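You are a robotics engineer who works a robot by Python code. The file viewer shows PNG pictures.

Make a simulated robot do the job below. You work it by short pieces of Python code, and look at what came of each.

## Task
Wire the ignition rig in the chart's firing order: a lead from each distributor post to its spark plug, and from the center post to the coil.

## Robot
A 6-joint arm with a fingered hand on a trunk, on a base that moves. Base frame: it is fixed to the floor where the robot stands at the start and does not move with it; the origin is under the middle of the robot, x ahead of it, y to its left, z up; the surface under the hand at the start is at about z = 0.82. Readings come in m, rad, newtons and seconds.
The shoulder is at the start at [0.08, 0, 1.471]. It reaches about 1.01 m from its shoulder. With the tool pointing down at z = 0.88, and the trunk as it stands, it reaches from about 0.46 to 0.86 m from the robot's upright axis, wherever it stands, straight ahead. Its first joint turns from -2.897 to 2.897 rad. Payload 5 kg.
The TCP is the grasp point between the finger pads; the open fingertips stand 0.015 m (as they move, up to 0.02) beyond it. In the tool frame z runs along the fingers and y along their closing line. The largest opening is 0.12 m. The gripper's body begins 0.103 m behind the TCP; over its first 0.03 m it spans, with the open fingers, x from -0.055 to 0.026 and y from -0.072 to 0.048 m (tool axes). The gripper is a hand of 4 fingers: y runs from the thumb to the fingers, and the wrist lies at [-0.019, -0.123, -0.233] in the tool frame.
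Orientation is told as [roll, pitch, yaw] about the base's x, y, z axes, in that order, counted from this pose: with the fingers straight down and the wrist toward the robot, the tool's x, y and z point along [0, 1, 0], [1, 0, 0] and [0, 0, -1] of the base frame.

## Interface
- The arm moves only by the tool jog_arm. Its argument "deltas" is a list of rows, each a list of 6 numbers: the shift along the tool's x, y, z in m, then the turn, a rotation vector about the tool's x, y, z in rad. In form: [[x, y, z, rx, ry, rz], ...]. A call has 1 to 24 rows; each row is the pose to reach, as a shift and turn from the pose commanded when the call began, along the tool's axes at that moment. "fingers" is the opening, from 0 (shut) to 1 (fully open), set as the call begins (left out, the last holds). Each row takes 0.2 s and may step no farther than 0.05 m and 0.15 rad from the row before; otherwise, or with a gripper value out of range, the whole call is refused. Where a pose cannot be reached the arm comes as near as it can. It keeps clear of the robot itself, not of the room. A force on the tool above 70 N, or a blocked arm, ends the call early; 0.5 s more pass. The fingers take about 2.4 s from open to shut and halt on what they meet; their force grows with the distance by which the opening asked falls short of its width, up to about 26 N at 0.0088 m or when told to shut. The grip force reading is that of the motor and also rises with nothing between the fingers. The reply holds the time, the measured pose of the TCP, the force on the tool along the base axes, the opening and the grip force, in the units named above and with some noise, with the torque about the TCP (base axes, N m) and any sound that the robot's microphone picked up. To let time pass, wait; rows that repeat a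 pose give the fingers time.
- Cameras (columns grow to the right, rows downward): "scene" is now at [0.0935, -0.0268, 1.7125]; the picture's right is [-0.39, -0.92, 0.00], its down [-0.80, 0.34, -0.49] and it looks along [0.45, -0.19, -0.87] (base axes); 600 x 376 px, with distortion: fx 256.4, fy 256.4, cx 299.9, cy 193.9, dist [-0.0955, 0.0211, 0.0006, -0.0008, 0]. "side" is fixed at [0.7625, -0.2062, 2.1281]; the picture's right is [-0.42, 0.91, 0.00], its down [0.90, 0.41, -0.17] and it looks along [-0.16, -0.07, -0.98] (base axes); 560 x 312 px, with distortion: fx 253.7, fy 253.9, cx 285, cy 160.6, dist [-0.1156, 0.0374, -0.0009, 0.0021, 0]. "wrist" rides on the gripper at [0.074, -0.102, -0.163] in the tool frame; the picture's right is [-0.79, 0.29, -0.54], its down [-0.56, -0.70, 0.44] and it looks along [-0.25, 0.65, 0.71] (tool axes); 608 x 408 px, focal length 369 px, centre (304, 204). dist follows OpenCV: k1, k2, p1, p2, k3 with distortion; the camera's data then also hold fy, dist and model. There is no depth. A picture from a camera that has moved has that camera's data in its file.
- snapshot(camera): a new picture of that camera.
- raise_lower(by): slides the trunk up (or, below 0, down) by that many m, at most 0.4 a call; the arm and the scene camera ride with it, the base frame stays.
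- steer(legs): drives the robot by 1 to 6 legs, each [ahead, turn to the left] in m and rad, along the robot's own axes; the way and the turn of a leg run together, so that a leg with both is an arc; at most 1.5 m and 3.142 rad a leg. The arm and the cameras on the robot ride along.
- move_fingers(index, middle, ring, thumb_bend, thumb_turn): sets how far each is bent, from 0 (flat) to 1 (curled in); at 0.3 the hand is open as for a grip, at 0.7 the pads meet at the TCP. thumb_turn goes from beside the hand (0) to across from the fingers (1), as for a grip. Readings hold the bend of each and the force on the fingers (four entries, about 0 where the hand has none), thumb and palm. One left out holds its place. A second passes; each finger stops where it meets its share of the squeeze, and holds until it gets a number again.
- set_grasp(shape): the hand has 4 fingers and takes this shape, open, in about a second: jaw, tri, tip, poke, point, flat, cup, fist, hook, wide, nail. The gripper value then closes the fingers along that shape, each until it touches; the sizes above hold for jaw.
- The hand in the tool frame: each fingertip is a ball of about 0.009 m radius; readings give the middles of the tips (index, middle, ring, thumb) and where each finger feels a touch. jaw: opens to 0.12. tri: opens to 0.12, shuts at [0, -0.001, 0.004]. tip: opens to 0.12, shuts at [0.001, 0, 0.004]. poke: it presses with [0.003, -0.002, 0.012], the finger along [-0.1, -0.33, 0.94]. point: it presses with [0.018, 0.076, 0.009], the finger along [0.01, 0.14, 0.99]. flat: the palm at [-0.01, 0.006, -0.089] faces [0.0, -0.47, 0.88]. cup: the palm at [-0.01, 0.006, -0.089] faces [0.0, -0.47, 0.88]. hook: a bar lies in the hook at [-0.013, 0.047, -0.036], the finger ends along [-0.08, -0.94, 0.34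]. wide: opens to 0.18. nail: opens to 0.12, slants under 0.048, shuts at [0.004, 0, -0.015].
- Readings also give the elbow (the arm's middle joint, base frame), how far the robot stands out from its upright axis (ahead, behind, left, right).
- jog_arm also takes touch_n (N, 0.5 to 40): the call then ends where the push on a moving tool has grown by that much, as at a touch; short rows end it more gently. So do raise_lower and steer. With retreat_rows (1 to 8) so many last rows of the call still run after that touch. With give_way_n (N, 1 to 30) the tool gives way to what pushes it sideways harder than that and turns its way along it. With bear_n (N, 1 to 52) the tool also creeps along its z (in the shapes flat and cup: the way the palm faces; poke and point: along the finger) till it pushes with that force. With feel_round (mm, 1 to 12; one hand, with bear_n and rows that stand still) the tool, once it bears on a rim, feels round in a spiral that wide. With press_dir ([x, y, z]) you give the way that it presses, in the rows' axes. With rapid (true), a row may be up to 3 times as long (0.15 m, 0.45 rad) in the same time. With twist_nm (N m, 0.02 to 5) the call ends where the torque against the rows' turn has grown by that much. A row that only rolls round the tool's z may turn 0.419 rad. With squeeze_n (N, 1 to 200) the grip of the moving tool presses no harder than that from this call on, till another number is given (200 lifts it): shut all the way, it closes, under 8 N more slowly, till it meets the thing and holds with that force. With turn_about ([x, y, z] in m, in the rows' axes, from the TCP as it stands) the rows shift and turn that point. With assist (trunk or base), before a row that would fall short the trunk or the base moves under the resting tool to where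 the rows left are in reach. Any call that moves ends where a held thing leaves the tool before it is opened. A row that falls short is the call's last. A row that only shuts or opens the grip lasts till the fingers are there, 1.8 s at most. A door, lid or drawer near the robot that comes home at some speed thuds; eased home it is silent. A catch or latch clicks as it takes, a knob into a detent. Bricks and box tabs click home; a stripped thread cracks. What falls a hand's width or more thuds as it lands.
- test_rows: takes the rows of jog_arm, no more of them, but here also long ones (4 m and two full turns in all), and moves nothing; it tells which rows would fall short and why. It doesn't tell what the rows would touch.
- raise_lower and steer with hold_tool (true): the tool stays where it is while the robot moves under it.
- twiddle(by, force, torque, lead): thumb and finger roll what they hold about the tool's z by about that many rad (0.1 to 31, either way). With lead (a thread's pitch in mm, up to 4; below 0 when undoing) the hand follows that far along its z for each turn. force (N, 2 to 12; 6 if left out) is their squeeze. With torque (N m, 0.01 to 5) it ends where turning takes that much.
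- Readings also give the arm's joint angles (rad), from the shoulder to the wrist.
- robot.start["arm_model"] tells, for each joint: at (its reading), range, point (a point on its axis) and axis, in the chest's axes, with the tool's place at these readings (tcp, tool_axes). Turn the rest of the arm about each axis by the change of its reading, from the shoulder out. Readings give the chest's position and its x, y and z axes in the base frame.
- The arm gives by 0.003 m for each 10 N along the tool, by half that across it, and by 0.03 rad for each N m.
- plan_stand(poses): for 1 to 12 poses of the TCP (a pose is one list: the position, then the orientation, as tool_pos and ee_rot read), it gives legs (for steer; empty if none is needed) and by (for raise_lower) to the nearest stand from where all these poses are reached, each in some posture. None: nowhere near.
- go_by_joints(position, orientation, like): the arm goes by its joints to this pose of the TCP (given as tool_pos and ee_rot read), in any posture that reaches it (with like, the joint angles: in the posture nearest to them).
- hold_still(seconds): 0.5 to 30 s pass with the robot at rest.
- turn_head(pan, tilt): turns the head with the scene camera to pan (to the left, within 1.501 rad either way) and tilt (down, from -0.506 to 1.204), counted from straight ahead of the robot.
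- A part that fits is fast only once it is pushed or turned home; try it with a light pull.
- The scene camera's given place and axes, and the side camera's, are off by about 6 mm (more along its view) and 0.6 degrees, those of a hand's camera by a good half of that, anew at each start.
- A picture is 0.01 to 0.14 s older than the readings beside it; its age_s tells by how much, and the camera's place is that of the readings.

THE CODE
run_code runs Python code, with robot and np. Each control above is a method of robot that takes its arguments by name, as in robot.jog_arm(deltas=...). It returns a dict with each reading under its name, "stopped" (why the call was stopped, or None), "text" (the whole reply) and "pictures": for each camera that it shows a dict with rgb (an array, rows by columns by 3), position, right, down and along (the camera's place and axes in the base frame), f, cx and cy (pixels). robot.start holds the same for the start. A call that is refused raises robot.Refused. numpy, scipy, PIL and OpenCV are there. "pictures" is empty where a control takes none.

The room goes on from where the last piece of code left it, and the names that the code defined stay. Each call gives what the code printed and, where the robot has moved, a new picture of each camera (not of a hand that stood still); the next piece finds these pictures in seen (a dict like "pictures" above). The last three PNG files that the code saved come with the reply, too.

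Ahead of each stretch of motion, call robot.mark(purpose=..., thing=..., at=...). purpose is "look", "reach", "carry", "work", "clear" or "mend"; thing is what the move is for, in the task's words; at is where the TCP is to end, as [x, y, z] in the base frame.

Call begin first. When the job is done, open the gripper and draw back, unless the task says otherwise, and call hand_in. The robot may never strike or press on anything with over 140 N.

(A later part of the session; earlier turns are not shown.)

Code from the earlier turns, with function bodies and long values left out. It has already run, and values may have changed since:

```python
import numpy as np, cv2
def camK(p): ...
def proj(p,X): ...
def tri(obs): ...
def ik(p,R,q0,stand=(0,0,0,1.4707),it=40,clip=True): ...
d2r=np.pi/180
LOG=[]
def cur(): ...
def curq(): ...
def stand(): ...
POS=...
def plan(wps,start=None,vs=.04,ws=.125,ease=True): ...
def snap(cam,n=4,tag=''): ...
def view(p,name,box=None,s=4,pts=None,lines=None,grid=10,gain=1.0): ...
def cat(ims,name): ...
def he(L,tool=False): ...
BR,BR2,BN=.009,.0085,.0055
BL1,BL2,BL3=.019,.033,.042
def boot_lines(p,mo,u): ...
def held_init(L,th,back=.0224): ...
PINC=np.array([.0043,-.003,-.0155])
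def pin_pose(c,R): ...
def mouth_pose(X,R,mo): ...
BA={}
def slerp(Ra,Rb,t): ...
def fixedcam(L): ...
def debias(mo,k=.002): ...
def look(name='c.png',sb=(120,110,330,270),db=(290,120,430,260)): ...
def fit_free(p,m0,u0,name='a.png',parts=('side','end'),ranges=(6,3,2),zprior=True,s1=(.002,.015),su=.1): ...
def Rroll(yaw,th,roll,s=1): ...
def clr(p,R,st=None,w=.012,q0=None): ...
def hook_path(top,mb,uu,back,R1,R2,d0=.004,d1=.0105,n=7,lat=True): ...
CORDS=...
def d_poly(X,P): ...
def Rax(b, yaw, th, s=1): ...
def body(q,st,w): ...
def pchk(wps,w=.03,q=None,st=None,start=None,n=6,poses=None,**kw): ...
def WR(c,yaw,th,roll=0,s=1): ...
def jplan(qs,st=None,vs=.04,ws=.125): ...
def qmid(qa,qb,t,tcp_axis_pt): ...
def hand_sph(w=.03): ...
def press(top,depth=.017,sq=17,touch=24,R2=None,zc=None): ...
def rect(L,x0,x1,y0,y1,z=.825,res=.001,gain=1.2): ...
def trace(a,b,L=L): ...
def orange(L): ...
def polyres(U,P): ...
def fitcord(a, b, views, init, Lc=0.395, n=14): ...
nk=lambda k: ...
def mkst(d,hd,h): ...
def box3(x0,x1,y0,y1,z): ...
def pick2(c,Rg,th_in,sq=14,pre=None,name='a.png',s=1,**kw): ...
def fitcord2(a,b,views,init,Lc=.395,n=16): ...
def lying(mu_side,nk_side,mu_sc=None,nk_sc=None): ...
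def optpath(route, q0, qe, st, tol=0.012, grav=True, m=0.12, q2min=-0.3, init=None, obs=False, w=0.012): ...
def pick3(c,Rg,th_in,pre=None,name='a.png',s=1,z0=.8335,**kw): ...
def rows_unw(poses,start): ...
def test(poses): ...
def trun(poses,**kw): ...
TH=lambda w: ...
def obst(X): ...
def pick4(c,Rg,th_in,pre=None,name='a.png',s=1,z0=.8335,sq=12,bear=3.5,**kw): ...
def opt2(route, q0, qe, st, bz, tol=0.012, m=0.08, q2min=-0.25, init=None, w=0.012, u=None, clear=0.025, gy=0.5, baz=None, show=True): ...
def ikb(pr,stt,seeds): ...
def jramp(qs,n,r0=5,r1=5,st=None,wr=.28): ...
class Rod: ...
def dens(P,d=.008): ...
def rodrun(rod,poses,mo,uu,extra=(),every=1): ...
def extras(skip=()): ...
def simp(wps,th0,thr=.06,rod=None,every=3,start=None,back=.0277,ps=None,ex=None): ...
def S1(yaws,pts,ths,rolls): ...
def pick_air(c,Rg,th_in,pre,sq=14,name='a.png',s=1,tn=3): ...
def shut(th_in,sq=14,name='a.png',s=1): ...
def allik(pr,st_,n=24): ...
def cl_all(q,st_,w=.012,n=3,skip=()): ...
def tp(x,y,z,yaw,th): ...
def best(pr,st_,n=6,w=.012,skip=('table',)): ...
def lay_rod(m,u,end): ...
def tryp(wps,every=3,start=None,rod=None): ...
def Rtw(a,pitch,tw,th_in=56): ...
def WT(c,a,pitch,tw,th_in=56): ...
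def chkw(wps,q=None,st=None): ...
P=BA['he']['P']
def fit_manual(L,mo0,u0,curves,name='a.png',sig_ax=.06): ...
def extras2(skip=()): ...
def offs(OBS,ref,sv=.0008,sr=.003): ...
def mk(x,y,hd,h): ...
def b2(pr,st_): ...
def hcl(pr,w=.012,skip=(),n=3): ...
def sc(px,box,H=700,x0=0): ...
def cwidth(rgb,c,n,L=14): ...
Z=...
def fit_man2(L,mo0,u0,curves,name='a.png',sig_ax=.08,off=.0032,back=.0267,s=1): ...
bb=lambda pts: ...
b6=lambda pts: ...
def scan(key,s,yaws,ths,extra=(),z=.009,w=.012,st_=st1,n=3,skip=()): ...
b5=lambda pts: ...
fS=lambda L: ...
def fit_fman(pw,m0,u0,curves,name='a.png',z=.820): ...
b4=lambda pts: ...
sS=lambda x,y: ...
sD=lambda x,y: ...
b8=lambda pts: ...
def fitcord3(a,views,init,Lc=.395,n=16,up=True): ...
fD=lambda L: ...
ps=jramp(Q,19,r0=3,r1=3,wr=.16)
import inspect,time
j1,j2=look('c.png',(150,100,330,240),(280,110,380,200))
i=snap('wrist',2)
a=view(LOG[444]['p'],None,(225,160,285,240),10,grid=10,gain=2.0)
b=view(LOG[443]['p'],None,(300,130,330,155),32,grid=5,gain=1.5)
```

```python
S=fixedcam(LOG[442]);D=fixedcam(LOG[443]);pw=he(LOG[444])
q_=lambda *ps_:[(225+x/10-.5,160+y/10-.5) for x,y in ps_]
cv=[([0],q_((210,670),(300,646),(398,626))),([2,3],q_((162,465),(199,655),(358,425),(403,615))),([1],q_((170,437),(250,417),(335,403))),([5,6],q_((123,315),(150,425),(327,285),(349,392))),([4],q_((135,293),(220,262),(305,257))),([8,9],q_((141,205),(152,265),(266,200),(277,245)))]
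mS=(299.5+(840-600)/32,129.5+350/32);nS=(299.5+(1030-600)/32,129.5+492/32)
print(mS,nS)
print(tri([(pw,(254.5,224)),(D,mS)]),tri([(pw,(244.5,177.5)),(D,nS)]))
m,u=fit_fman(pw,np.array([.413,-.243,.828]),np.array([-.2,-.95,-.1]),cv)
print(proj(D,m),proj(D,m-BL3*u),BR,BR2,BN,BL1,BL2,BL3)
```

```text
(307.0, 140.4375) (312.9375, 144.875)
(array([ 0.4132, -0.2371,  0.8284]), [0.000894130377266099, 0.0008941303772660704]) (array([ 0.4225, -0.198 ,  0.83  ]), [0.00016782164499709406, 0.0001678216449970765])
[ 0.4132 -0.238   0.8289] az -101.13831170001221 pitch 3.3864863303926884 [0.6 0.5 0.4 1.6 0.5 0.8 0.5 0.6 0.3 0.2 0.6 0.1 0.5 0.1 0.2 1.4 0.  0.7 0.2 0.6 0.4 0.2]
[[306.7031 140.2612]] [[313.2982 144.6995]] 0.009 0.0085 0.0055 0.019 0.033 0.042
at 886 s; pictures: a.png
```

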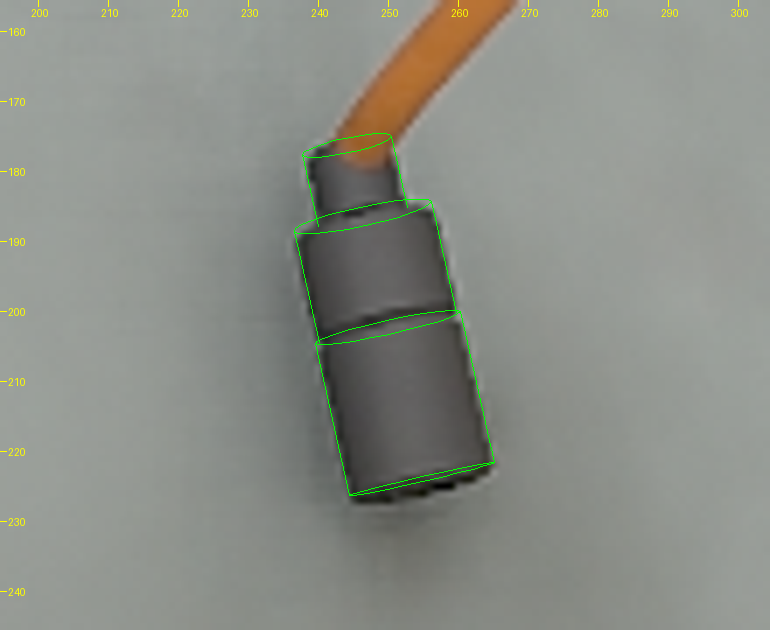

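```python
import dis
neck=m-BL3*u
wv=[(251,168),(262,157),(280,136),(297,108),(312,79),(327,52),(341,24),(352,2)]
sb_=(150,100,330,240)
sv=[sc(p,sb_) for p in [(535,385),(490,350),(440,318),(380,280),(310,250),(240,210),(180,202),(125,200),(108,218)]]
db_=(280,110,380,200)
dv=[sc(p,db_,x0=900) for p in [(1190,262),(1245,222),(1300,234),(1370,228),(1430,258),(1490,283),(1530,330),(1553,390)]]
X=fitcord2(nk('d2'),neck,[(pw,wv,.001),(S,sv,.003),(D,dv,.004)],CORDS['G'][1:-1])
print(X.round(3));CORDS['G']=X
cat([view(LOG[444]['p'],None,(160,0,400,260),2.7,lines=[proj(pw,X[-8:])]),view(LOG[442]['p'],None,sb_,5,lines=[proj(S,X)]),view(LOG[443]['p'],None,db_,7,lines=[proj(D,X)])],'a.png')
st_=stand()
c=m-.0255*u;c[2]=.8335
for yaw in (-11,):
  for th in (-25,-20,-14,-8,-2,4,10,16):
    for roll in (0,4):
        pr=WR(c,yaw,th,roll,-1);q,e=ik(pr[0],pr[1],curq(),st_)
        print(yaw,th,roll,round(e,4),q.round(2),cl_all(q,st_,.022,5))
```

```text
cost 10.3
[[ 0.446  0.048  1.009]
 [ 0.437  0.029  1.027]
 [ 0.428  0.011  1.044]
 [ 0.419 -0.011  1.056]
 [ 0.412 -0.037  1.059]
 [ 0.408 -0.062  1.054]
 [ 0.402 -0.085  1.04 ]
 [ 0.4   -0.104  1.022]
 [ 0.401 -0.123  1.002]
 [ 0.402 -0.139  0.98 ]
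 [ 0.401 -0.154  0.958]
 [ 0.402 -0.166  0.934]
 [ 0.408 -0.177  0.909]
 [ 0.415 -0.185  0.884]
 [ 0.419 -0.19   0.858]
 [ 0.421 -0.197  0.831]]
-11 -25 0 0.0 [ 0.17  0.16  1.75 -0.67 -1.52  0.35] [('cG', (-20, 12)), ('table', (2, 24)), ('p2', (18, 16)), ('board', (45, 21)), ('railR', (56, 16))]
-11 -25 4 0.0 [ 0.16  0.13  1.76 -0.71 -1.47  0.4 ] [('cG', (-13, 12)), ('table', (4, 24)), ('p2', (16, 16)), ('board', (43, 21)), ('railR', (48, 16))]
-11 -20 0 0.0 [ 0.21  0.14  1.79 -0.59 -1.5   0.35] [('cG', (-15, 12)), ('table', (2, 24)), ('p2', (29, 16)), ('board', (47, 21)), ('p4', (64, 16))]
-11 -20 4 0.0 [ 0.19  0.11  1.81 -0.63 -1.44  0.4 ] [('cG', (-10, 12)), ('table', (4, 24)), ('p2', (26, 16)), ('board', (45, 21)), ('railR', (60, 16))]
-11 -14 0 0.0 [ 0.26  0.12  1.84 -0.49 -1.46  0.36] [('cG', (-6, 12)), ('table', (2, 24)), ('p2', (43, 16)), ('board', (48, 3)), ('p4', (67, 16))]
-11 -14 4 0.0 [ 0.24  0.08  1.85 -0.53 -1.39  0.4 ] [('cG', (-3, 12)), ('table', (4, 24)), ('p2', (40, 16)), ('board', (48, 3)), ('railR', (72, 16))]
-11 -8 0 0.0 [ 0.31  0.09  1.87 -0.38 -1.42  0.37] [('table', (3, 24)), ('cG', (4, 12)), ('board', (50, 3)), ('p2', (58, 16)), ('p4', (73, 16))]
-11 -8 4 0.0 [ 0.29  0.06  1.89 -0.43 -1.35  0.4 ] [('table', (4, 24)), ('cG', (7, 12)), ('board', (49, 3)), ('p2', (55, 16)), ('p4', (81, 16))]
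-11 -2 0 0.0 [ 0.36  0.07  1.9  -0.28 -1.38  0.37] [('table', (3, 24)), ('cG', (12, 24)), ('board', (51, 3)), ('p2', (73, 16)), ('p4', (81, 16))]
-11 -2 4 0.0 [ 0.34  0.03  1.92 -0.31 -1.3   0.4 ] [('table', (4, 24)), ('cG', (12, 24)), ('board', (50, 3)), ('p2', (70, 16)), ('p4', (89, 16))]
-11 4 0 0.0 [ 0.41  0.05  1.92 -0.16 -1.34  0.37] [('table', (3, 24)), ('cG', (12, 24)), ('board', (52, 3)), ('chart', (84, 1)), ('p2', (88, 16))]
-11 4 4 0.0 [ 0.4   0.01  1.93 -0.2  -1.25  0.39] [('table', (4, 24)), ('cG', (12, 24)), ('board', (51, 3)), ('p2', (85, 16)), ('chart', (88, 1))]
-11 10 0 0.0 [ 0.47  0.03  1.92 -0.05 -1.29  0.36] [('table', (3, 24)), ('cG', (11, 24)), ('board', (53, 24)), ('chart', (82, 1)), ('p2', (104, 16))]
-11 10 4 0.0 [ 0.45 -0.01  1.94 -0.08 -1.2   0.37] [('table', (4, 25)), ('cG', (12, 24)), ('board', (53, 3)), ('chart', (86, 1)), ('p2', (100, 16))]
-11 16 0 0.0 [ 0.52  0.01  1.92  0.07 -1.24  0.34] [('table', (3, 24)), ('cG', (11, 24)), ('board', (52, 24)), ('chart', (81, 1)), ('railR', (110, 3))]
-11 16 4 0.0 [ 0.51 -0.03  1.94  0.05 -1.15  0.34] [('table', (4, 25)), ('cG', (12, 24)), ('board', (53, 24)), ('chart', (85, 1)), ('railR', (110, 3))]
at 886 s; pictures: none, as the robot has not moved
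```

```python
print([(k,round(float(L['tips'][0][1]-L['tips'][3][1]),4)) for k,L in enumerate(LOG) if L['cam']=='wrist'][-60:])
Rg=Rroll(-11,-6,2,-1)
hov=pin_pose(c+np.array([-.003,-.012,.035]),Rg)
wps=[WR([.385,-.25,.905],6,-10,1,-1),hov]
ps=plan(wps,vs=.03,ws=.11);pchk(None,poses=ps,w=.03)
robot.mark(purpose='reach',thing='free boot of lead 2',at=[float(v) for v in pin_pose(c,Rg)[0]])
r=trun(ps,fingers=.25)
i=snap('wrist',2);print(i,np.array(LOG[i]['tips']).round(4))
m2,u2=fit_free(he(LOG[i]),m,u,name='b.png')
```

```text
[(325, 0.0272), (328, 0.053), (329, 0.029), (330, 0.0306), (331, 0.0301), (334, 0.0288), (339, 0.0415), (340, 0.0192), (347, 0.0489), (348, 0.0299), (349, 0.0292), (350, 0.0297), (353, 0.0441), (354, 0.0304), (355, 0.0289), (356, 0.0286), (359, 0.0289), (360, 0.0291), (361, 0.0291), (362, 0.0281), (367, 0.043), (368, 0.0473), (369, 0.0474), (370, 0.0393), (371, 0.03), (372, 0.0303), (375, 0.0303), (378, 0.0294), (379, 0.0299), (382, 0.0484), (383, 0.031), (384, 0.0293), (385, 0.0295), (386, 0.0297), (389, 0.0292), (390, 0.03), (391, 0.0285), (392, 0.0298), (393, 0.0395), (398, 0.0427), (399, 0.0427), (400, 0.0304), (403, 0.0288), (404, 0.0288), (405, 0.0291), (406, 0.0289), (411, 0.0415), (412, 0.0132), (417, 0.0494), (418, 0.0297), (419, 0.0305), (420, 0.0299), (421, 0.0297), (424, 0.0297), (425, 0.0297), (426, 0.0282), (427, 0.028), (430, 0.0378), (435, 0.0382), (444, 0.0422)]
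rows 8 bad [] marg 0.24 jump 0.15 q2min -0.03 [('cG', (29, 25, 7)), ('table', (38, 24, 7)), ('board', (75, 24, 7)), ('cI', (93, 16, 7)), ('p4', (95, 16, 7)), ('chart', (95, 20, 7))] qend [ 0.34  0.08  1.98 -0.35 -1.46  0.33]
t 888.3 stop None p [0.4191, -0.2321, 0.854] e [-0.107, -0.035, -0.19] F [0.5, 0.1, 0.2] w 0.029 g 0.1 q [0.344, 0.082, 0.0, 1.979, -0.346, -1.459, 0.323] h 1.3592
   | joints allow a turn about the tool's z of: [1.222, -1.92]
445 [[ 0.0031  0.0244 -0.0154]
 [-0.0111 -0.0038 -0.0551]
 [-0.0329 -0.0082 -0.0646]
 [ 0.0027 -0.0255 -0.0161]]
mouth [ 0.4143 -0.2377  0.8288] az -104.8 pitch -0.5 (19, 25, 0.13)
at 888 s; pictures: scene, wrist, side, b.png
```

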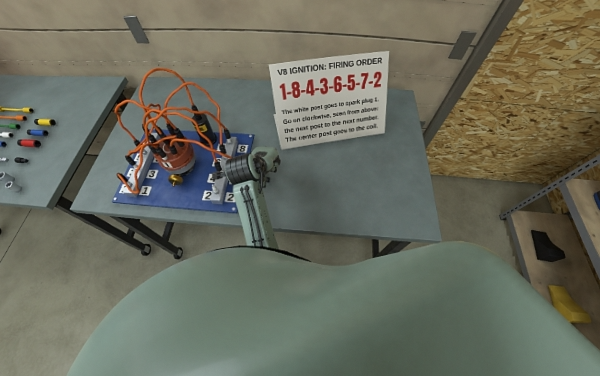

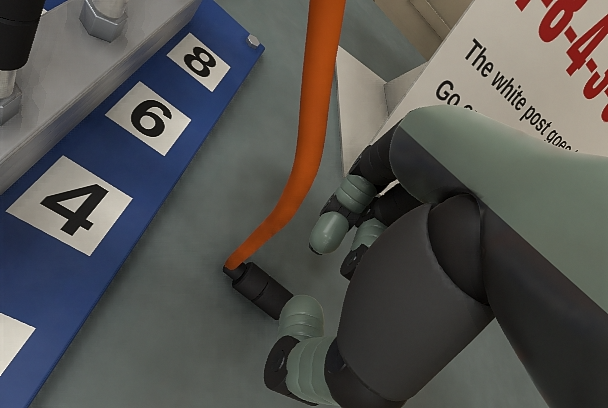

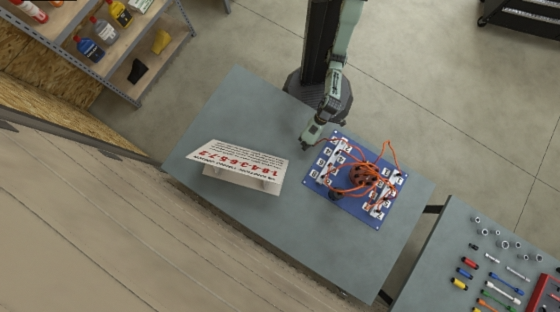

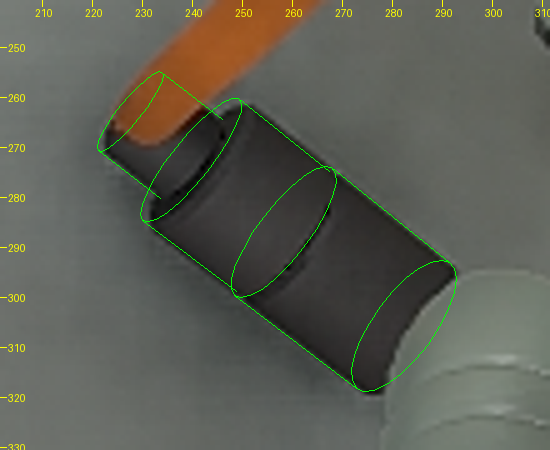

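```python
import io,contextlib
b=io.StringIO()
with contextlib.redirect_stdout(b): dis.dis(pick4)
L_=[l.split() for l in b.getvalue().splitlines()]
print(' '.join((l[-1] if l[-1].endswith(')') else l[-2] if len(l)>1 and l[-1].isdigit() else l[-1]) if l else '\n' for l in L_))
```

```text
RESUME 
 (np) NULL|self) (c) (float) CALL (c) NULL) CALL UNPACK_SEQUENCE R) 
 BUILD_LIST (ps) 
 R) (PINC) (@) (+) (2) BINARY_SUBSCR (z0) (0.012) (+) (bool(>)) L3) 
 NULL) NULL) (pre) TO_BOOL L1) (pre) BUILD_LIST L2) BUILD_LIST NULL) (np) (r_) (c) (None) (2) BINARY_SLICE (z0) (0.003) (+) BUILD_TUPLE BINARY_SUBSCR (Rg) CALL BUILD_LIST (+) (0.012) (0.06) (False) 'ease')) CALL_KW (False) (('show',)) CALL_KW (r) 
 NULL) z0) (0.0025) (-) (z0) (0.005) (-) (z0) (0.0075) (-) BUILD_TUPLE GET_ITER (z) SWAP BUILD_LIST SWAP GET_ITER L6) (z) NULL) (np) (r_) (c) (None) (2) BINARY_SLICE (z) BUILD_TUPLE BINARY_SUBSCR (Rg) CALL LIST_APPEND L5) END_FOR POP_TOP SWAP (z) (2.5) (False) 'show')) CALL_KW (r) 
 NULL) CALL UNPACK_SEQUENCE R) (p) (np) NULL|self) (r) ('fingertips') BINARY_SUBSCR CALL (R) (T) (@) (+) (t) NULL) ('touch') NULL) (r) ('stopped') BINARY_SUBSCR CALL (t) (0) (3) BUILD_LIST BINARY_SUBSCR NULL|self) (4) CALL NULL|self) CALL ('F') (r) ('wrist_force') BINARY_SUBSCR (r) NULL|self) ('touch') CALL CALL POP_TOP 
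 NULL) (robot) NULL|self) (0) BUILD_LIST (6) (*) BUILD_LIST (5) (*) (0) bear) (R) (T) BUILD_LIST -1)) LIST_EXTEND (@) NULL|self) CALL 'press_dir')) CALL_KW CALL (r) 
 NULL) ('wrist') (1) ('picked') CALL (i) 
 NULL) (LOG) (i) BINARY_SUBSCR BUILD_LIST NULL) (LOG) (i) BINARY_SUBSCR th_in) (*) (d2r) (*) (0.026) CALL LIST_EXTEND (name) LIST_APPEND (INTRINSIC_LIST_TO_TUPLE) ('ranges') 2)) BUILD_MAP (kw) DICT_MERGE CALL_FUNCTION_EX (None) (2) BINARY_SLICE RETURN_VALUE 
 SWAP POP_TOP 
 SWAP (z) RERAISE ExceptionTable: [4]
at 888 s; pictures: none, as the robot has not moved
```

```python
az=-103*d2r;u=np.array([np.cos(az),np.sin(az),0]);m=np.array([.4139,-.2383,.829])
c=m-.0255*u;c[2]=.8335;Rg=Rroll(-13,-6,2,-1);print(c)
robot.mark(purpose='reach',thing='free boot of lead 2',at=[float(v) for v in pin_pose(c,Rg)[0]])
mo,uu=pick4(c,Rg,84,s=-1)
i=len(LOG)-1;print(i)
view(LOG[i]['p'],'b.png',(220,200,370,330),7,gain=2.2)
```

```text
[ 0.4196 -0.2135  0.8335]
touch True [[0.4489, -0.2206, 0.83], [0.3988, -0.2101, 0.8305]] F [0.6, -0.3, 0.3] None
t 893.2 stop None p [0.422, -0.2196, 0.8151] e [-0.099, -0.034, -0.23] F [-0.2, 0.0, 3.4] w 0.012 g 11.8 q [0.311, 0.072, 0.0, 1.869, -0.387, -1.37, 0.433] h 1.3592
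   | mean force: [0.18, -0.07, 2.85]
   | touch: [[0.005, 0.0072, -0.0137], -, -, [0.0024, -0.0097, -0.0158]]
   | joints allow a turn about the tool's z of: [1.222, -2.269]
held mouth [-0.0171  0.     -0.0112] u [-0.9818  0.0983  0.1625] th -80.6 uy 5.6 back 0.022 off [0.0002 0.0001 0.0014] (11, 25, 0.09)
446
at 893 s; pictures: scene, wrist, side, a.png, b.png
```

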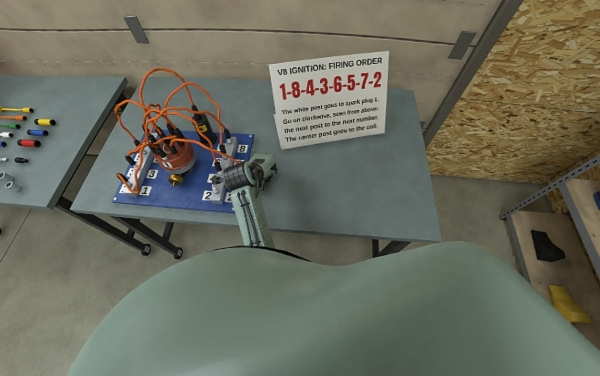

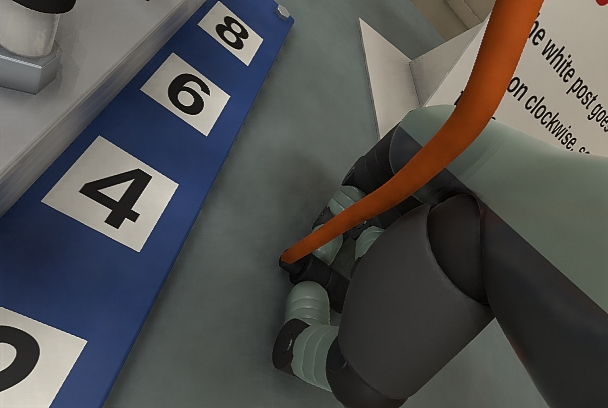

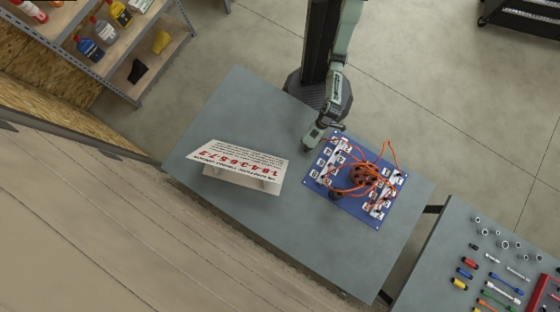

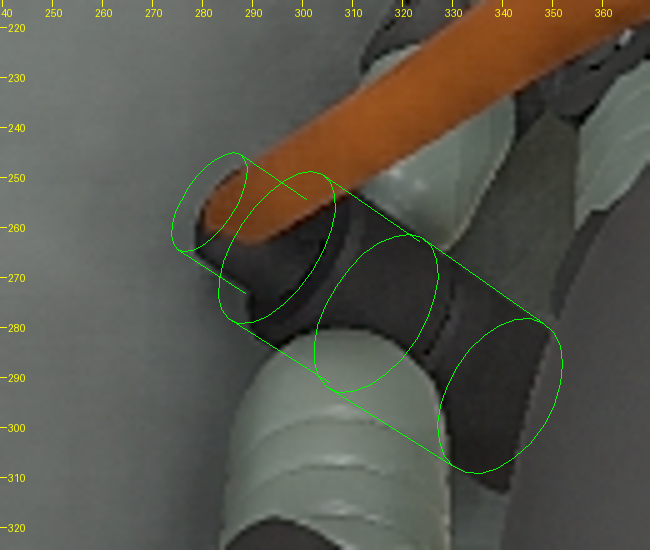

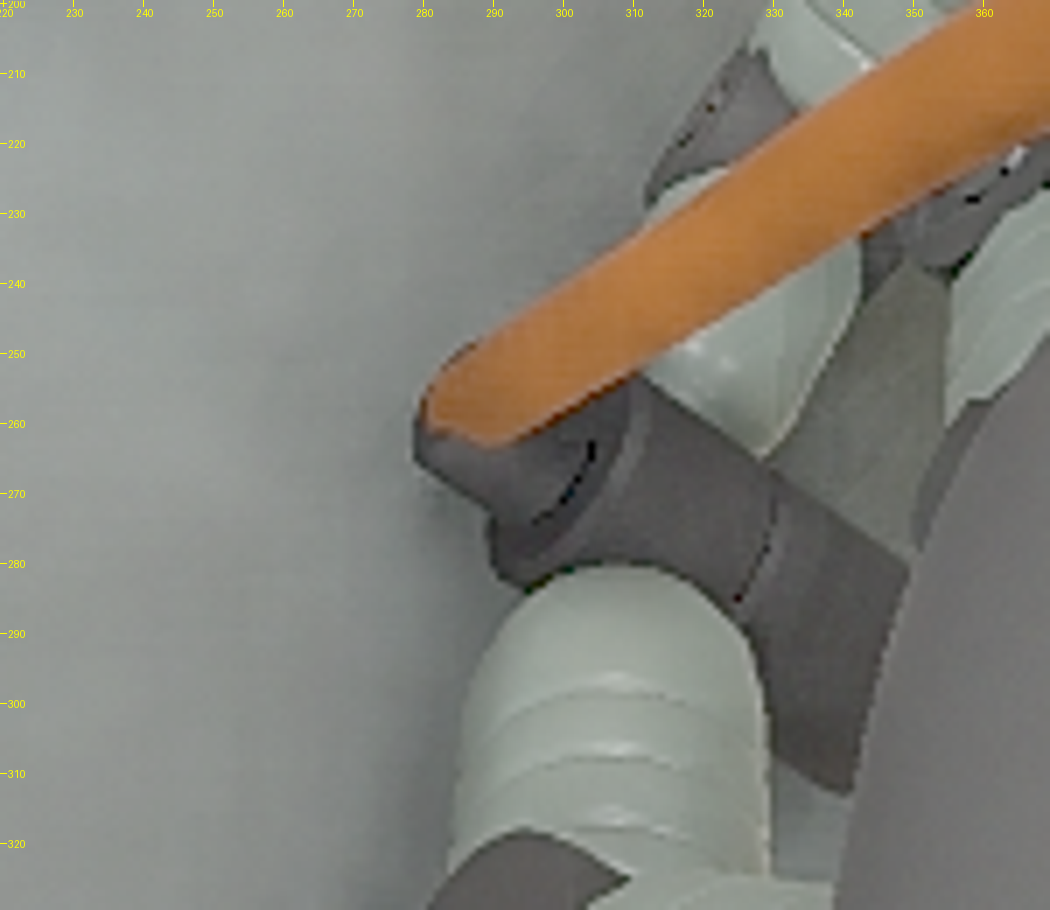

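```python
q_=lambda *ps_:[(220+x/7-.5,200+y/7-.5) for x,y in ps_]
cv=[([8,9],q_((422,469),(486,509))),([7],q_((414,440),(425,395))),([4],q_((489,545),(505,580),(575,545),(622,470),(636,410))),([1],q_((738,598),(765,545),(773,495))),([5,6],q_((648,381),(745,445))),([2,3],q_((790,482),(900,555),(778,755),(825,788)))]
mo,uu=fit_man2(LOG[446],*held_init(LOG[446],-84*d2r,.025),cv,sig_ax=.08,back=.025,off=.0015,s=-1)
st_=stand()
scan('p2',-1,[-60,-45,-30,-15,0],[50,58,66,74],st_=st_,skip=('cG',))
```

```text
mouth [-0.0207 -0.0004 -0.0123] th -84.3 uy 3.2 back 0.025274469575726443 res [ 0.4  0.7  0.1  1.8  1.7  2.3  2.7  1.1  0.   3.   3.1  3.1  0.9  1.6  1.7  0.9  0.5  2.3  0.4 -0.2 -0.6  0.3]
p2 -1 -60 50 m0.53 q2-0.09 [('railR', 40), ('p4', 42), ('cI', 49)] | 58 m0.56 q2-0.14 [('railR', 33), ('p4', 42), ('cI', 49)] | 66 - | 74 m0.31 q2-0.20 [('railR', 20), ('p4', 42), ('board', 44)]
p2 -1 -45 50 m0.45 q2-0.18 [('p4', 36), ('cI', 41), ('railR', 42)] | 58 m0.48 q2-0.23 [('railR', 37), ('p4', 37), ('cI', 43)] | 66 m0.54 q2-0.27 [('railR', 31), ('p4', 39), ('cI', 44)] | 74 m0.56 q2-0.29 [('railR', 24), ('p4', 39), ('board', 44)]
p2 -1 -30 50 m0.42 q2-0.21 [('p4', 27), ('cI', 32), ('railR', 41)] | 58 m0.46 q2-0.26 [('p4', 28), ('cI', 33), ('railR', 35)] | 66 m0.52 q2-0.29 [('p4', 28), ('railR', 29), ('cI', 34)] | 74 m0.59 q2-0.30 [('railR', 23), ('p4', 29), ('cI', 35)]
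p2 -1 -15 50 m0.45 q2-0.18 [('p4', 18), ('cI', 21), ('railR', 38)] | 58 m0.50 q2-0.21 [('p4', 19), ('cI', 23), ('railR', 32)] | 66 m0.56 q2-0.23 [('p4', 19), ('railR', 25), ('cI', 25)] | 74 m0.64 q2-0.24 [('railR', 19), ('p4', 20), ('cI', 26)]
p2 -1 0 50 m0.53 q2-0.09 [('p4', 5), ('cI', 6), ('railR', 33)] | 58 m0.59 q2-0.11 [('p4', 8), ('cI', 9), ('railR', 26)] | 66 m0.66 q2-0.12 [('p4', 8), ('cI', 12), ('railR', 19)] | 74 m0.75 q2-0.13 [('p4', 8), ('railR', 13), ('cI', 13)]
at 893 s; pictures: a.png
```

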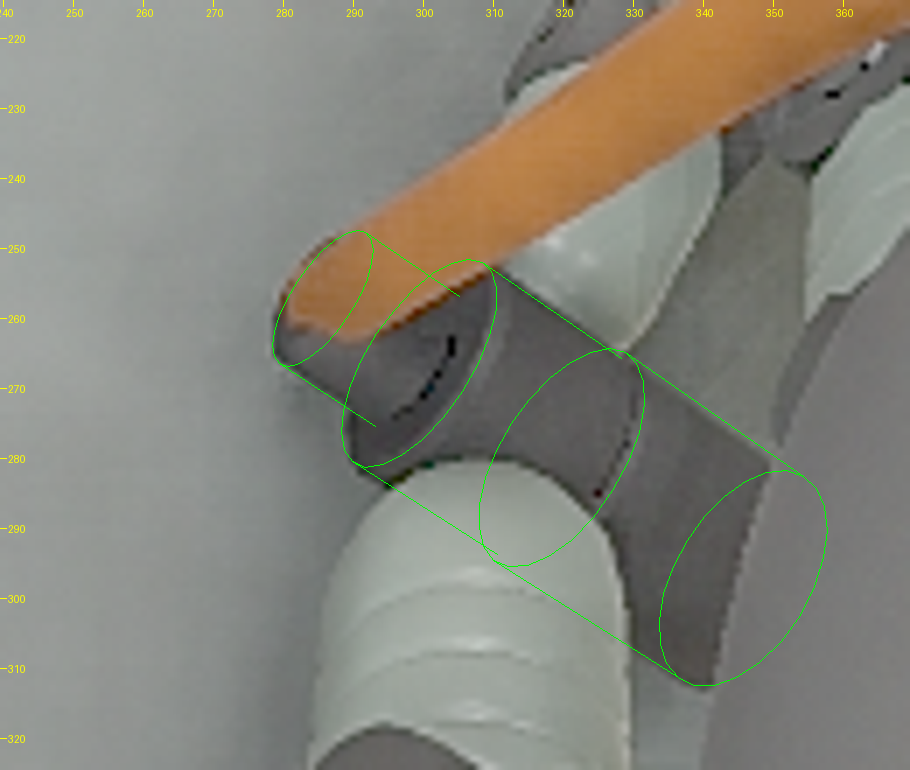

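```python
pt=he(LOG[446],True)
top0=np.array(POS['p2'])
yaw=-45;f=np.array([np.cos((yaw+90)*d2r),np.sin((yaw+90)*d2r),0]);Y=np.array([np.cos(yaw*d2r),np.sin(yaw*d2r),0])
for th in (45,56):
  R=Rroll(yaw,th,0,-1)
  for a,z,l in [(0,.01,0),(.02,.02,0),(.03,.02,0),(.04,.02,0),(.05,.02,0),(.06,.025,0),(.04,.012,0),(.04,.02,.015),(.04,.02,.03),(.02,.02,.03)]:
    p,_=mouth_pose(top0-f*a+Z*z+Y*l,R,mo)
    print(th,a,z,l,[proj(pt,R.T@(P[k]-p))[0].round(0).tolist() for k in ('p2',)],proj(pt,R.T@(P['p2']-Z*.03-p))[0].round(0).tolist())
```

```text
45 0 0.01 0 [[348.0, 309.0]] [352.0, 334.0]
45 0.02 0.02 0 [[316.0, 312.0]] [323.0, 335.0]
45 0.03 0.02 0 [[301.0, 309.0]] [309.0, 332.0]
45 0.04 0.02 0 [[285.0, 306.0]] [295.0, 329.0]
45 0.05 0.02 0 [[270.0, 303.0]] [281.0, 326.0]
45 0.06 0.025 0 [[258.0, 304.0]] [269.0, 327.0]
45 0.04 0.012 0 [[282.0, 299.0]] [292.0, 323.0]
45 0.04 0.02 0.015 [[277.0, 328.0]] [288.0, 351.0]
45 0.04 0.02 0.03 [[268.0, 353.0]] [280.0, 374.0]
45 0.02 0.02 0.03 [[302.0, 361.0]] [311.0, 382.0]
56 0 0.01 0 [[352.0, 309.0]] [365.0, 336.0]
56 0.02 0.02 0 [[325.0, 316.0]] [339.0, 340.0]
56 0.03 0.02 0 [[310.0, 314.0]] [325.0, 339.0]
56 0.04 0.02 0 [[295.0, 313.0]] [311.0, 337.0]
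56 0.05 0.02 0 [[281.0, 312.0]] [298.0, 335.0]
56 0.06 0.025 0 [[271.0, 315.0]] [288.0, 337.0]
56 0.04 0.012 0 [[290.0, 306.0]] [307.0, 331.0]
56 0.04 0.02 0.015 [[288.0, 336.0]] [305.0, 359.0]
56 0.04 0.02 0.03 [[279.0, 360.0]] [298.0, 382.0]
56 0.02 0.02 0.03 [[311.0, 365.0]] [328.0, 388.0]
at 893 s; pictures: none, as the robot has not moved
```

```python
p,R=cur();c0=p+R@PINC
Rv=Rroll(-46,51,0,-1)
stop=mouth_pose(top0-f*.052+Z*.017-Y*.008,Rv,mo)
print(stop[0]+Rv@PINC,proj(pt,Rv.T@(P['p2']-stop[0])))
lift=[(p+Z*z,R) for z in (.004,.012,.024)]
wps=[WR([.405,-.20,.885],-20,8,2,-1),WR([.365,-.16,.93],-35,32,1,-1),stop]
ps=lift+plan(wps,start=lift[-1],vs=.025,ws=.11)
sv_=CORDS.pop('G');pchk(None,poses=ps,w=.012);print(test(ps))
robot.mark(purpose='carry',thing='free boot of lead 2 to spark plug 2',at=[float(v) for v in mouth_pose(top0-Z*.014,Rroll(-45,68,0,-1),mo)[0]])
r=trun(ps,fingers=0,squeeze_n=15)
i=snap('wrist',2);print(i);pw=he(LOG[i])
view(LOG[i]['p'],'b.png',(220,215,370,345),7,gain=2.0,pts={'p2':proj(pw,P['p2'])[0]})
j1,j2=look('c.png',(120,60,310,220),(290,110,420,220))
```

```text
[ 0.3254 -0.087   0.946 ] [[275.422  295.2741]]
rows 15 bad [] marg 0.27 jump 0.21 q2min -0.26 [('table', (4, 24, 0)), ('p2', (42, 24, 14)), ('board', (49, 3, 0)), ('railR', (72, 25, 13)), ('p4', (73, 16, 0)), ('cI', (77, 16, 0))] qend [-0.11 -0.26  2.27 -0.64 -1.17  1.8 ]
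every row is in reach
t 896.7 stop None p [0.3359, -0.0837, 0.9294] e [0.889, 0.001, -0.802] F [-0.3, 0.8, -0.9] w 0.0099 g 14.7 q [-0.105, -0.262, 0.0, 2.26, -0.641, -1.159, 1.796] h 1.3592
   | touch: [[0.0037, 0.0074, -0.0149], -, -, [0.0031, -0.0091, -0.016]]
   | joints allow a turn about the tool's z of: [1.222, 0.0]
447
at 897 s; pictures: scene, wrist, side, b.png, c.png
```

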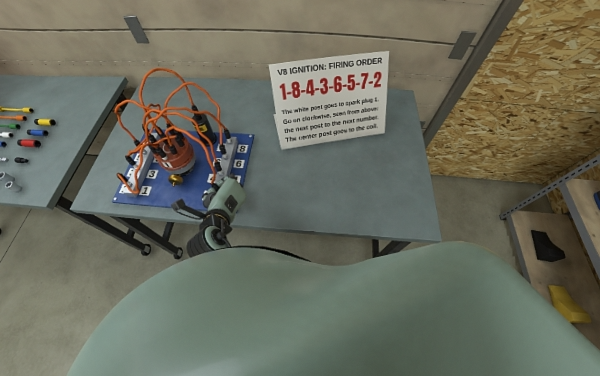

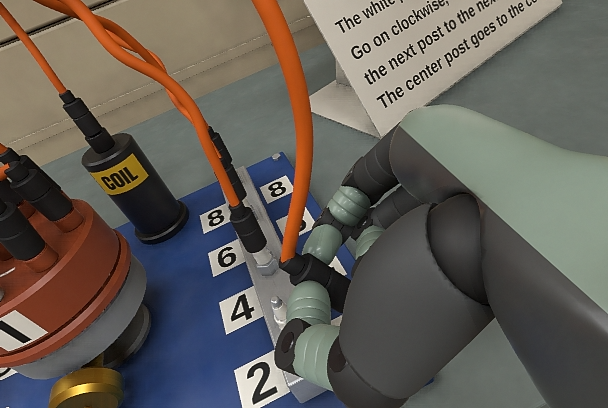

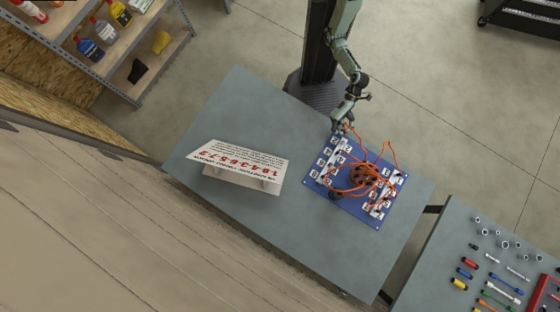

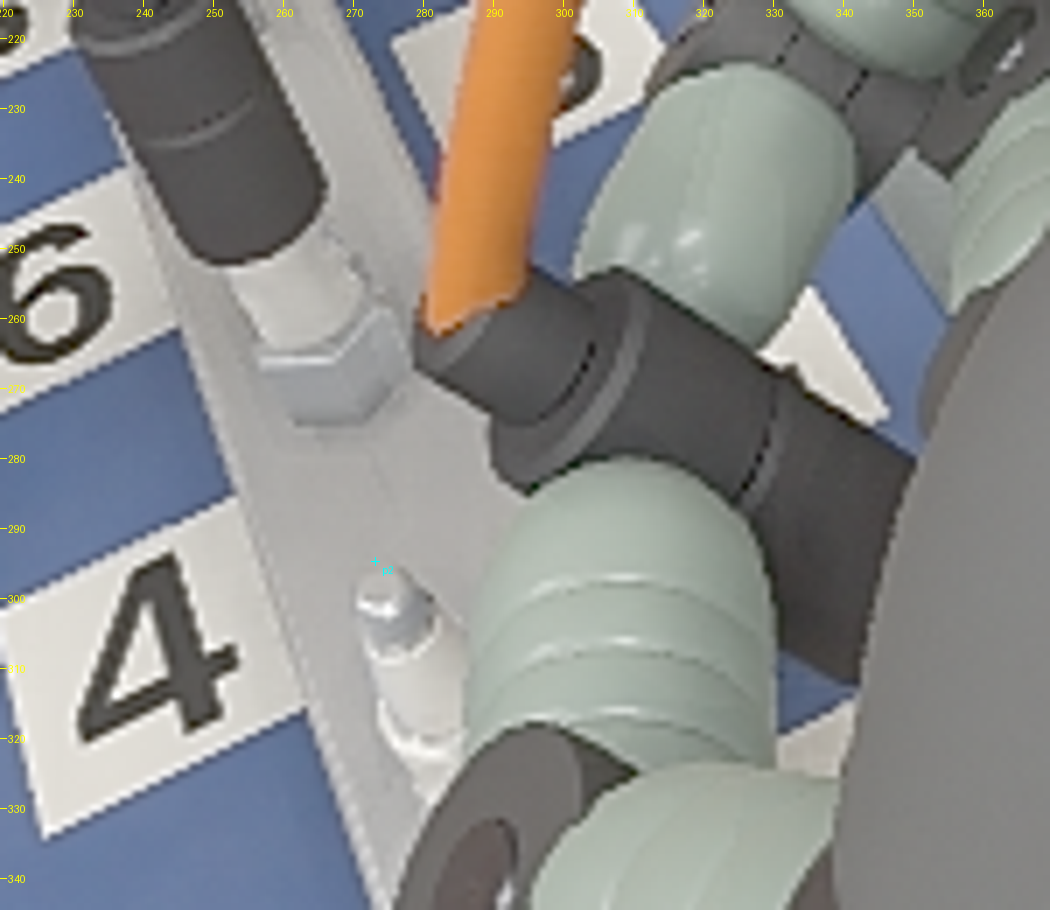

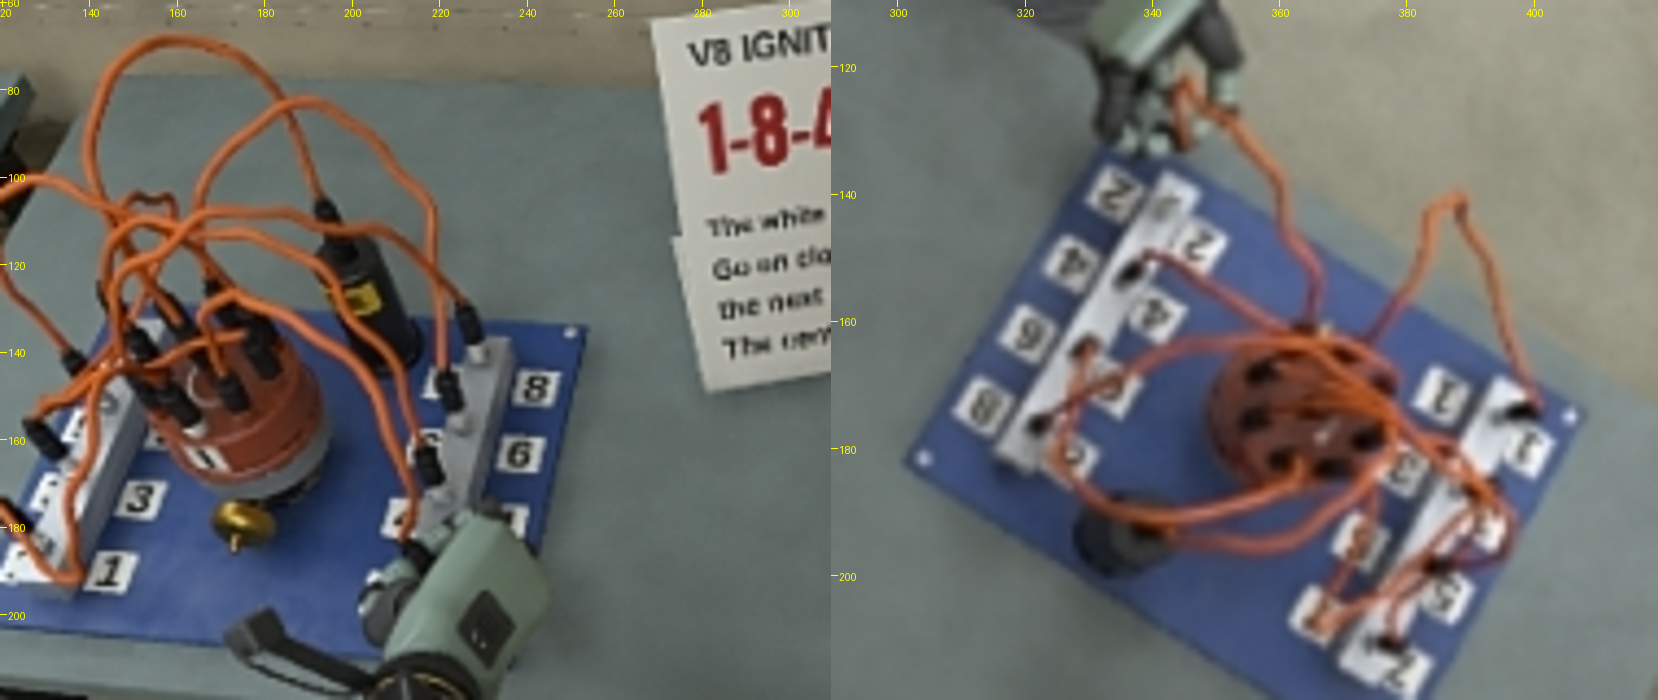

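```python
ims=[];ks=[]
for k,L in enumerate(LOG):
    if L['cam']=='wrist' and k>=380:
        pw=he(L);K,d,Rc,C=camK(pw);Xc=Rc@(P['p2']-C)
        if Xc[2]>.03:
            uv=proj(pw,P['p2'])[0]
            if 10<uv[0]<598 and 10<uv[1]<398: print(k,uv.round(1),round(Xc[2],3),(P['p2']-C).round(2));ks.append(k)
for k in ks[-6:]:
    c_=proj(he(LOG[k]),P['p2'])[0];x,y=int(round(c_[0])),int(round(c_[1]))
    ims.append(view(LOG[k]['p'],None,(x-16,y-14,x+16,y+22),10,pts={k:c_},grid=5,gain=1.0))
cat(ims,'a.png')
```

```text
403 [419.4 274.9] 0.297 [ 0.16 -0.11 -0.25]
411 [526.1 193.5] 0.339 [ 0.19 -0.27 -0.22]
430 [ 59.  234.1] 0.126 [ 0.07  0.11 -0.08]
435 [102.5 131.6] 0.175 [ 0.05  0.17 -0.11]
447 [273.2 294.8] 0.232 [ 0.15 -0.   -0.19]
at 897 s; pictures: a.png
```

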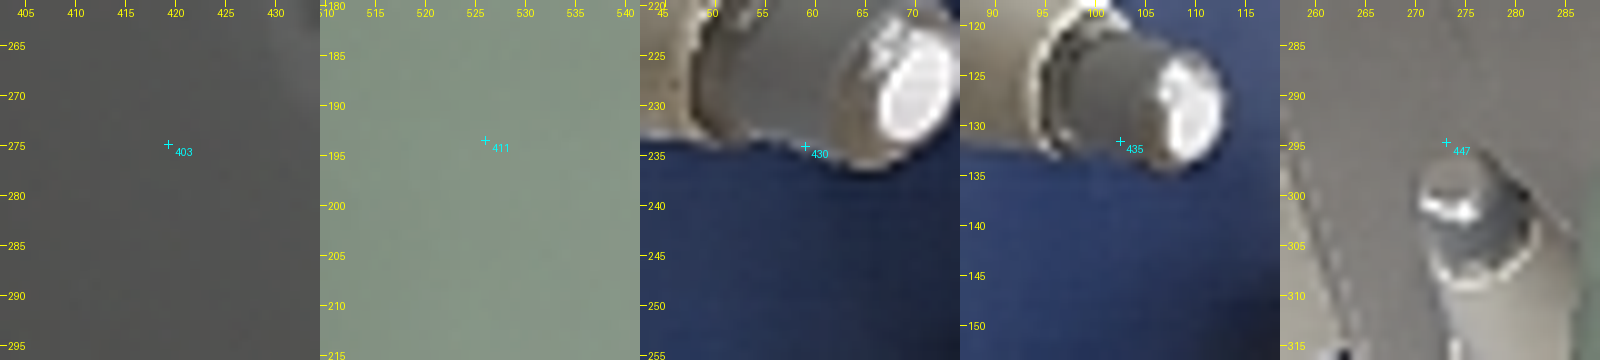

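```python
print(proj(he(LOG[447]),P['p2']),proj(he(LOG[447]),P['p2']),P['p2'],BA['he']['P']['p2'],POS['p2'])
view(LOG[447]['p'],'b.png',(260,285,300,325),20,gain=1.0,grid=5,pts={'p2':proj(he(LOG[447]),P['p2'])[0]})
```

```text
[[273.1871 294.7551]] [[273.1871 294.7551]] [ 0.3601 -0.0669  0.9051] [ 0.3601 -0.0669  0.9051] [np.float64(0.3601416430438738), np.float64(-0.06691488631075151), np.float64(0.9075948868572403)]
at 897 s; pictures: b.png
```

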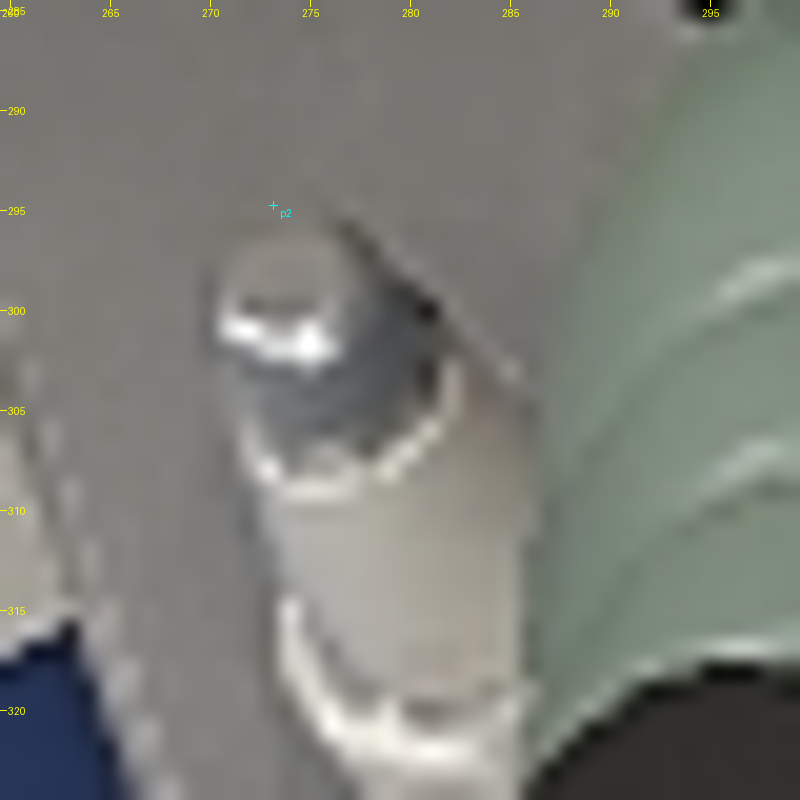

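```python
cat([view(LOG[430]['p'],None,(42,208,82,243),16,grid=5),view(LOG[435]['p'],None,(88,112,123,142),560/30,grid=5)],'a.png')
T2=np.array(POS['p2'],float)
OBS=[(430,T2,(70.2,228.0)),(435,T2,(110.0,128.5)),(447,T2,(273.6,298.2))]
wh=offs(OBS,None);print(wh(T2,447),wh(T2,447)-T2)
print(tri([(he(LOG[k]),uv) for k,_,uv in OBS]))
view(LOG[447]['p'],'b.png',(270,240,360,325),10,gain=2.2,lines=boot_lines(he(LOG[447],True),mo,uu))
```

```text
t [-0.0029  0.0011 -0.0003] r [-0.0017  0.0016 -0.0007] res [0.  0.  0.  0.1 0.1 0.1]
[ 0.3564 -0.0661  0.9067] [-0.0037  0.0009 -0.0009]
(array([ 0.3571, -0.0659,  0.9075]), [0.0004312910948001752, 0.0007577681230564896, 0.0011054697377851442])
at 897 s; pictures: a.png, b.png
```

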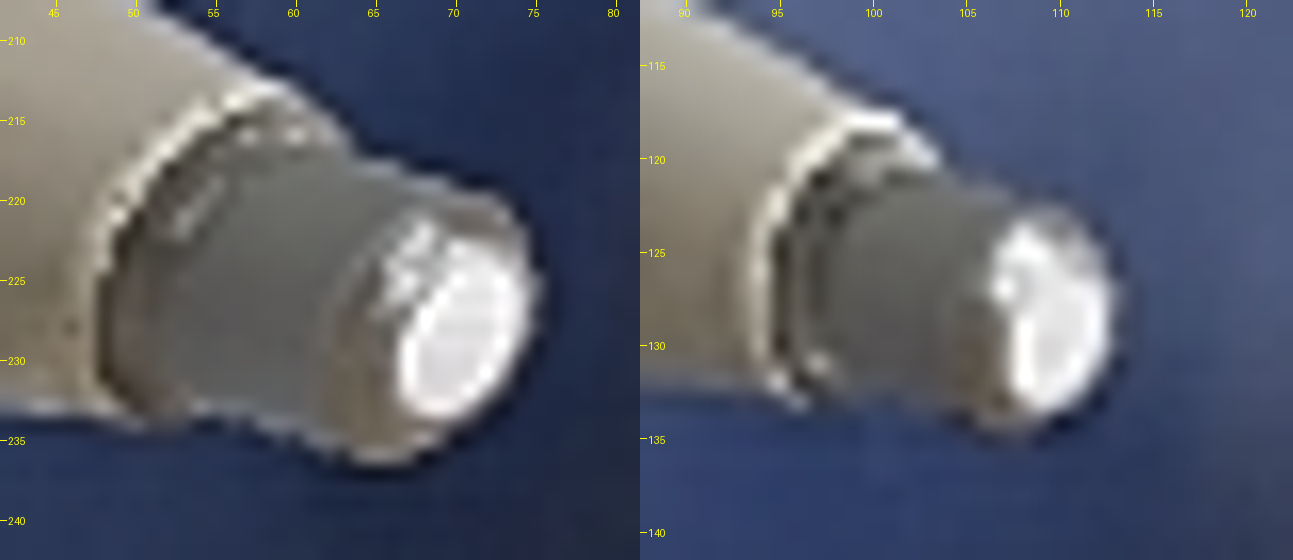

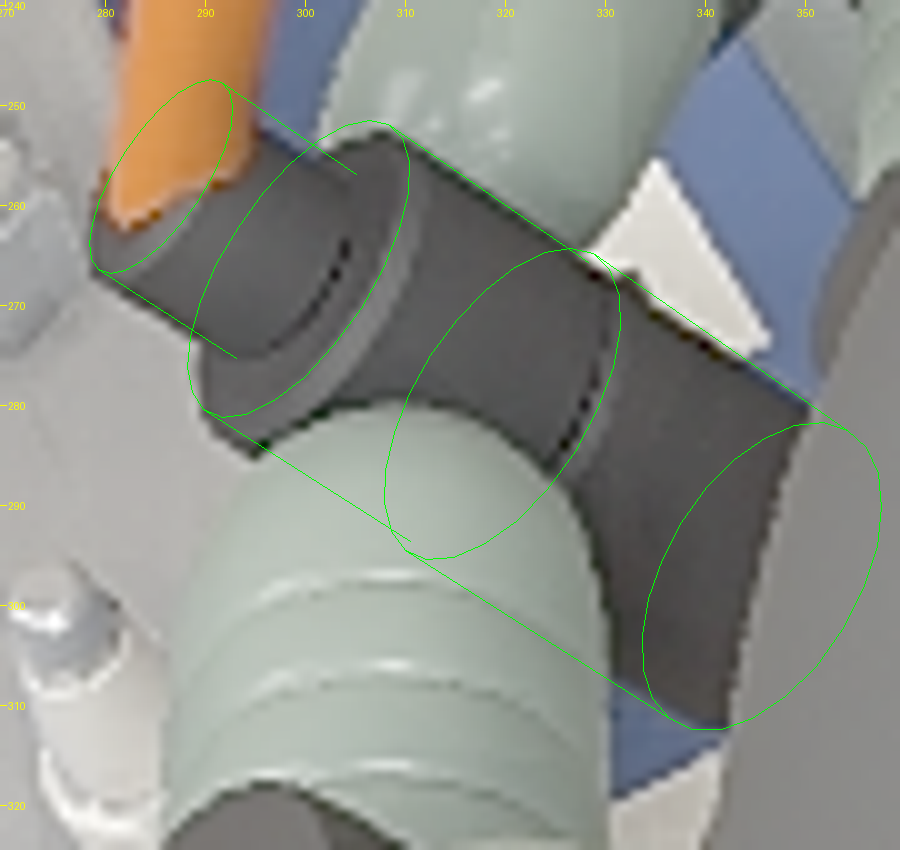

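```python
q_=lambda *ps_:[(270+x/10-.5,240+y/10-.5) for x,y in ps_]
cv=[([8,9],q_((102,277),(188,333),(267,135),(303,155))),([7],q_((92,255),(150,248),(213,190))),([4],q_((240,428),(308,385),(378,293),(416,195),(199,372),(345,138))),([1],q_((563,455),(585,400),(602,320))),([5,6],q_((420,150),(580,255),(228,441),(250,456))),([2,3],q_((648,291),(800,398),(620,682),(700,724)))]
mo,uu=fit_man2(LOG[447],mo,uu,cv,sig_ax=.08,back=.0255,off=.0015,s=-1)
t=np.array(LOG[447]['tips']);mid=(t[0]+t[3])/2;back=float((mo-mid)@uu)
top=np.array([.3566,-.0660,.9068])
mb=debias(mo,.0008)
R1=Rroll(-47,56,0,-1);R2=Rroll(-47,67,0,-1)
A,B=hook_path(top,mb,uu,back,R1,R2,n=4)
p,R=cur();print(p+R@mb-top,[np.round(a[0]+a[1]@mb-top,4) for a in A])
pre=plan([mouth_pose(top+Z*.016-f*.02-Y*.002,slerp(R,R1,.7),mb),A[0]],vs=.012,ws=.06)
pchk(None,poses=pre+A[1:]+B,w=.012);print(test(pre+A[1:]+B))
```

```text
mouth [-0.0216 -0.0003 -0.0127] th -87.0 uy 3.1 back 0.02586445173387116 res [ 1.7  1.   1.2  0.7  0.1  2.5  1.4  0.3  0.5  1.4  2.3  0.5  0.1  2.6  3.8  4.1  1.   0.8  1.2  1.5  0.2  1.1  0.1  1.7 -0.4  0.7 -0.3  0.4]
tilt 31 az 49
[-0.0382 -0.0337  0.0145] [array([0.0025, 0.0029, 0.0085]), array([0.002 , 0.0023, 0.0045]), array([0.001 , 0.0012, 0.001 ]), array([ 0.0003,  0.0003, -0.0015]), array([-0.0004, -0.0004, -0.004 ])]
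rows 14 bad [] marg 0.32 jump 0.09 q2min -0.27 [('p2', (8, 24, 13)), ('p4', (32, 0, 5)), ('railR', (33, 7, 13)), ('cI', (33, 0, 5)), ('board', (55, 22, 13)), ('table', (63, 22, 13))] qend [-0.11 -0.27  2.04 -0.88 -0.8   2.24]
every row is in reach
at 897 s; pictures: scene, wrist, side, a.png
```

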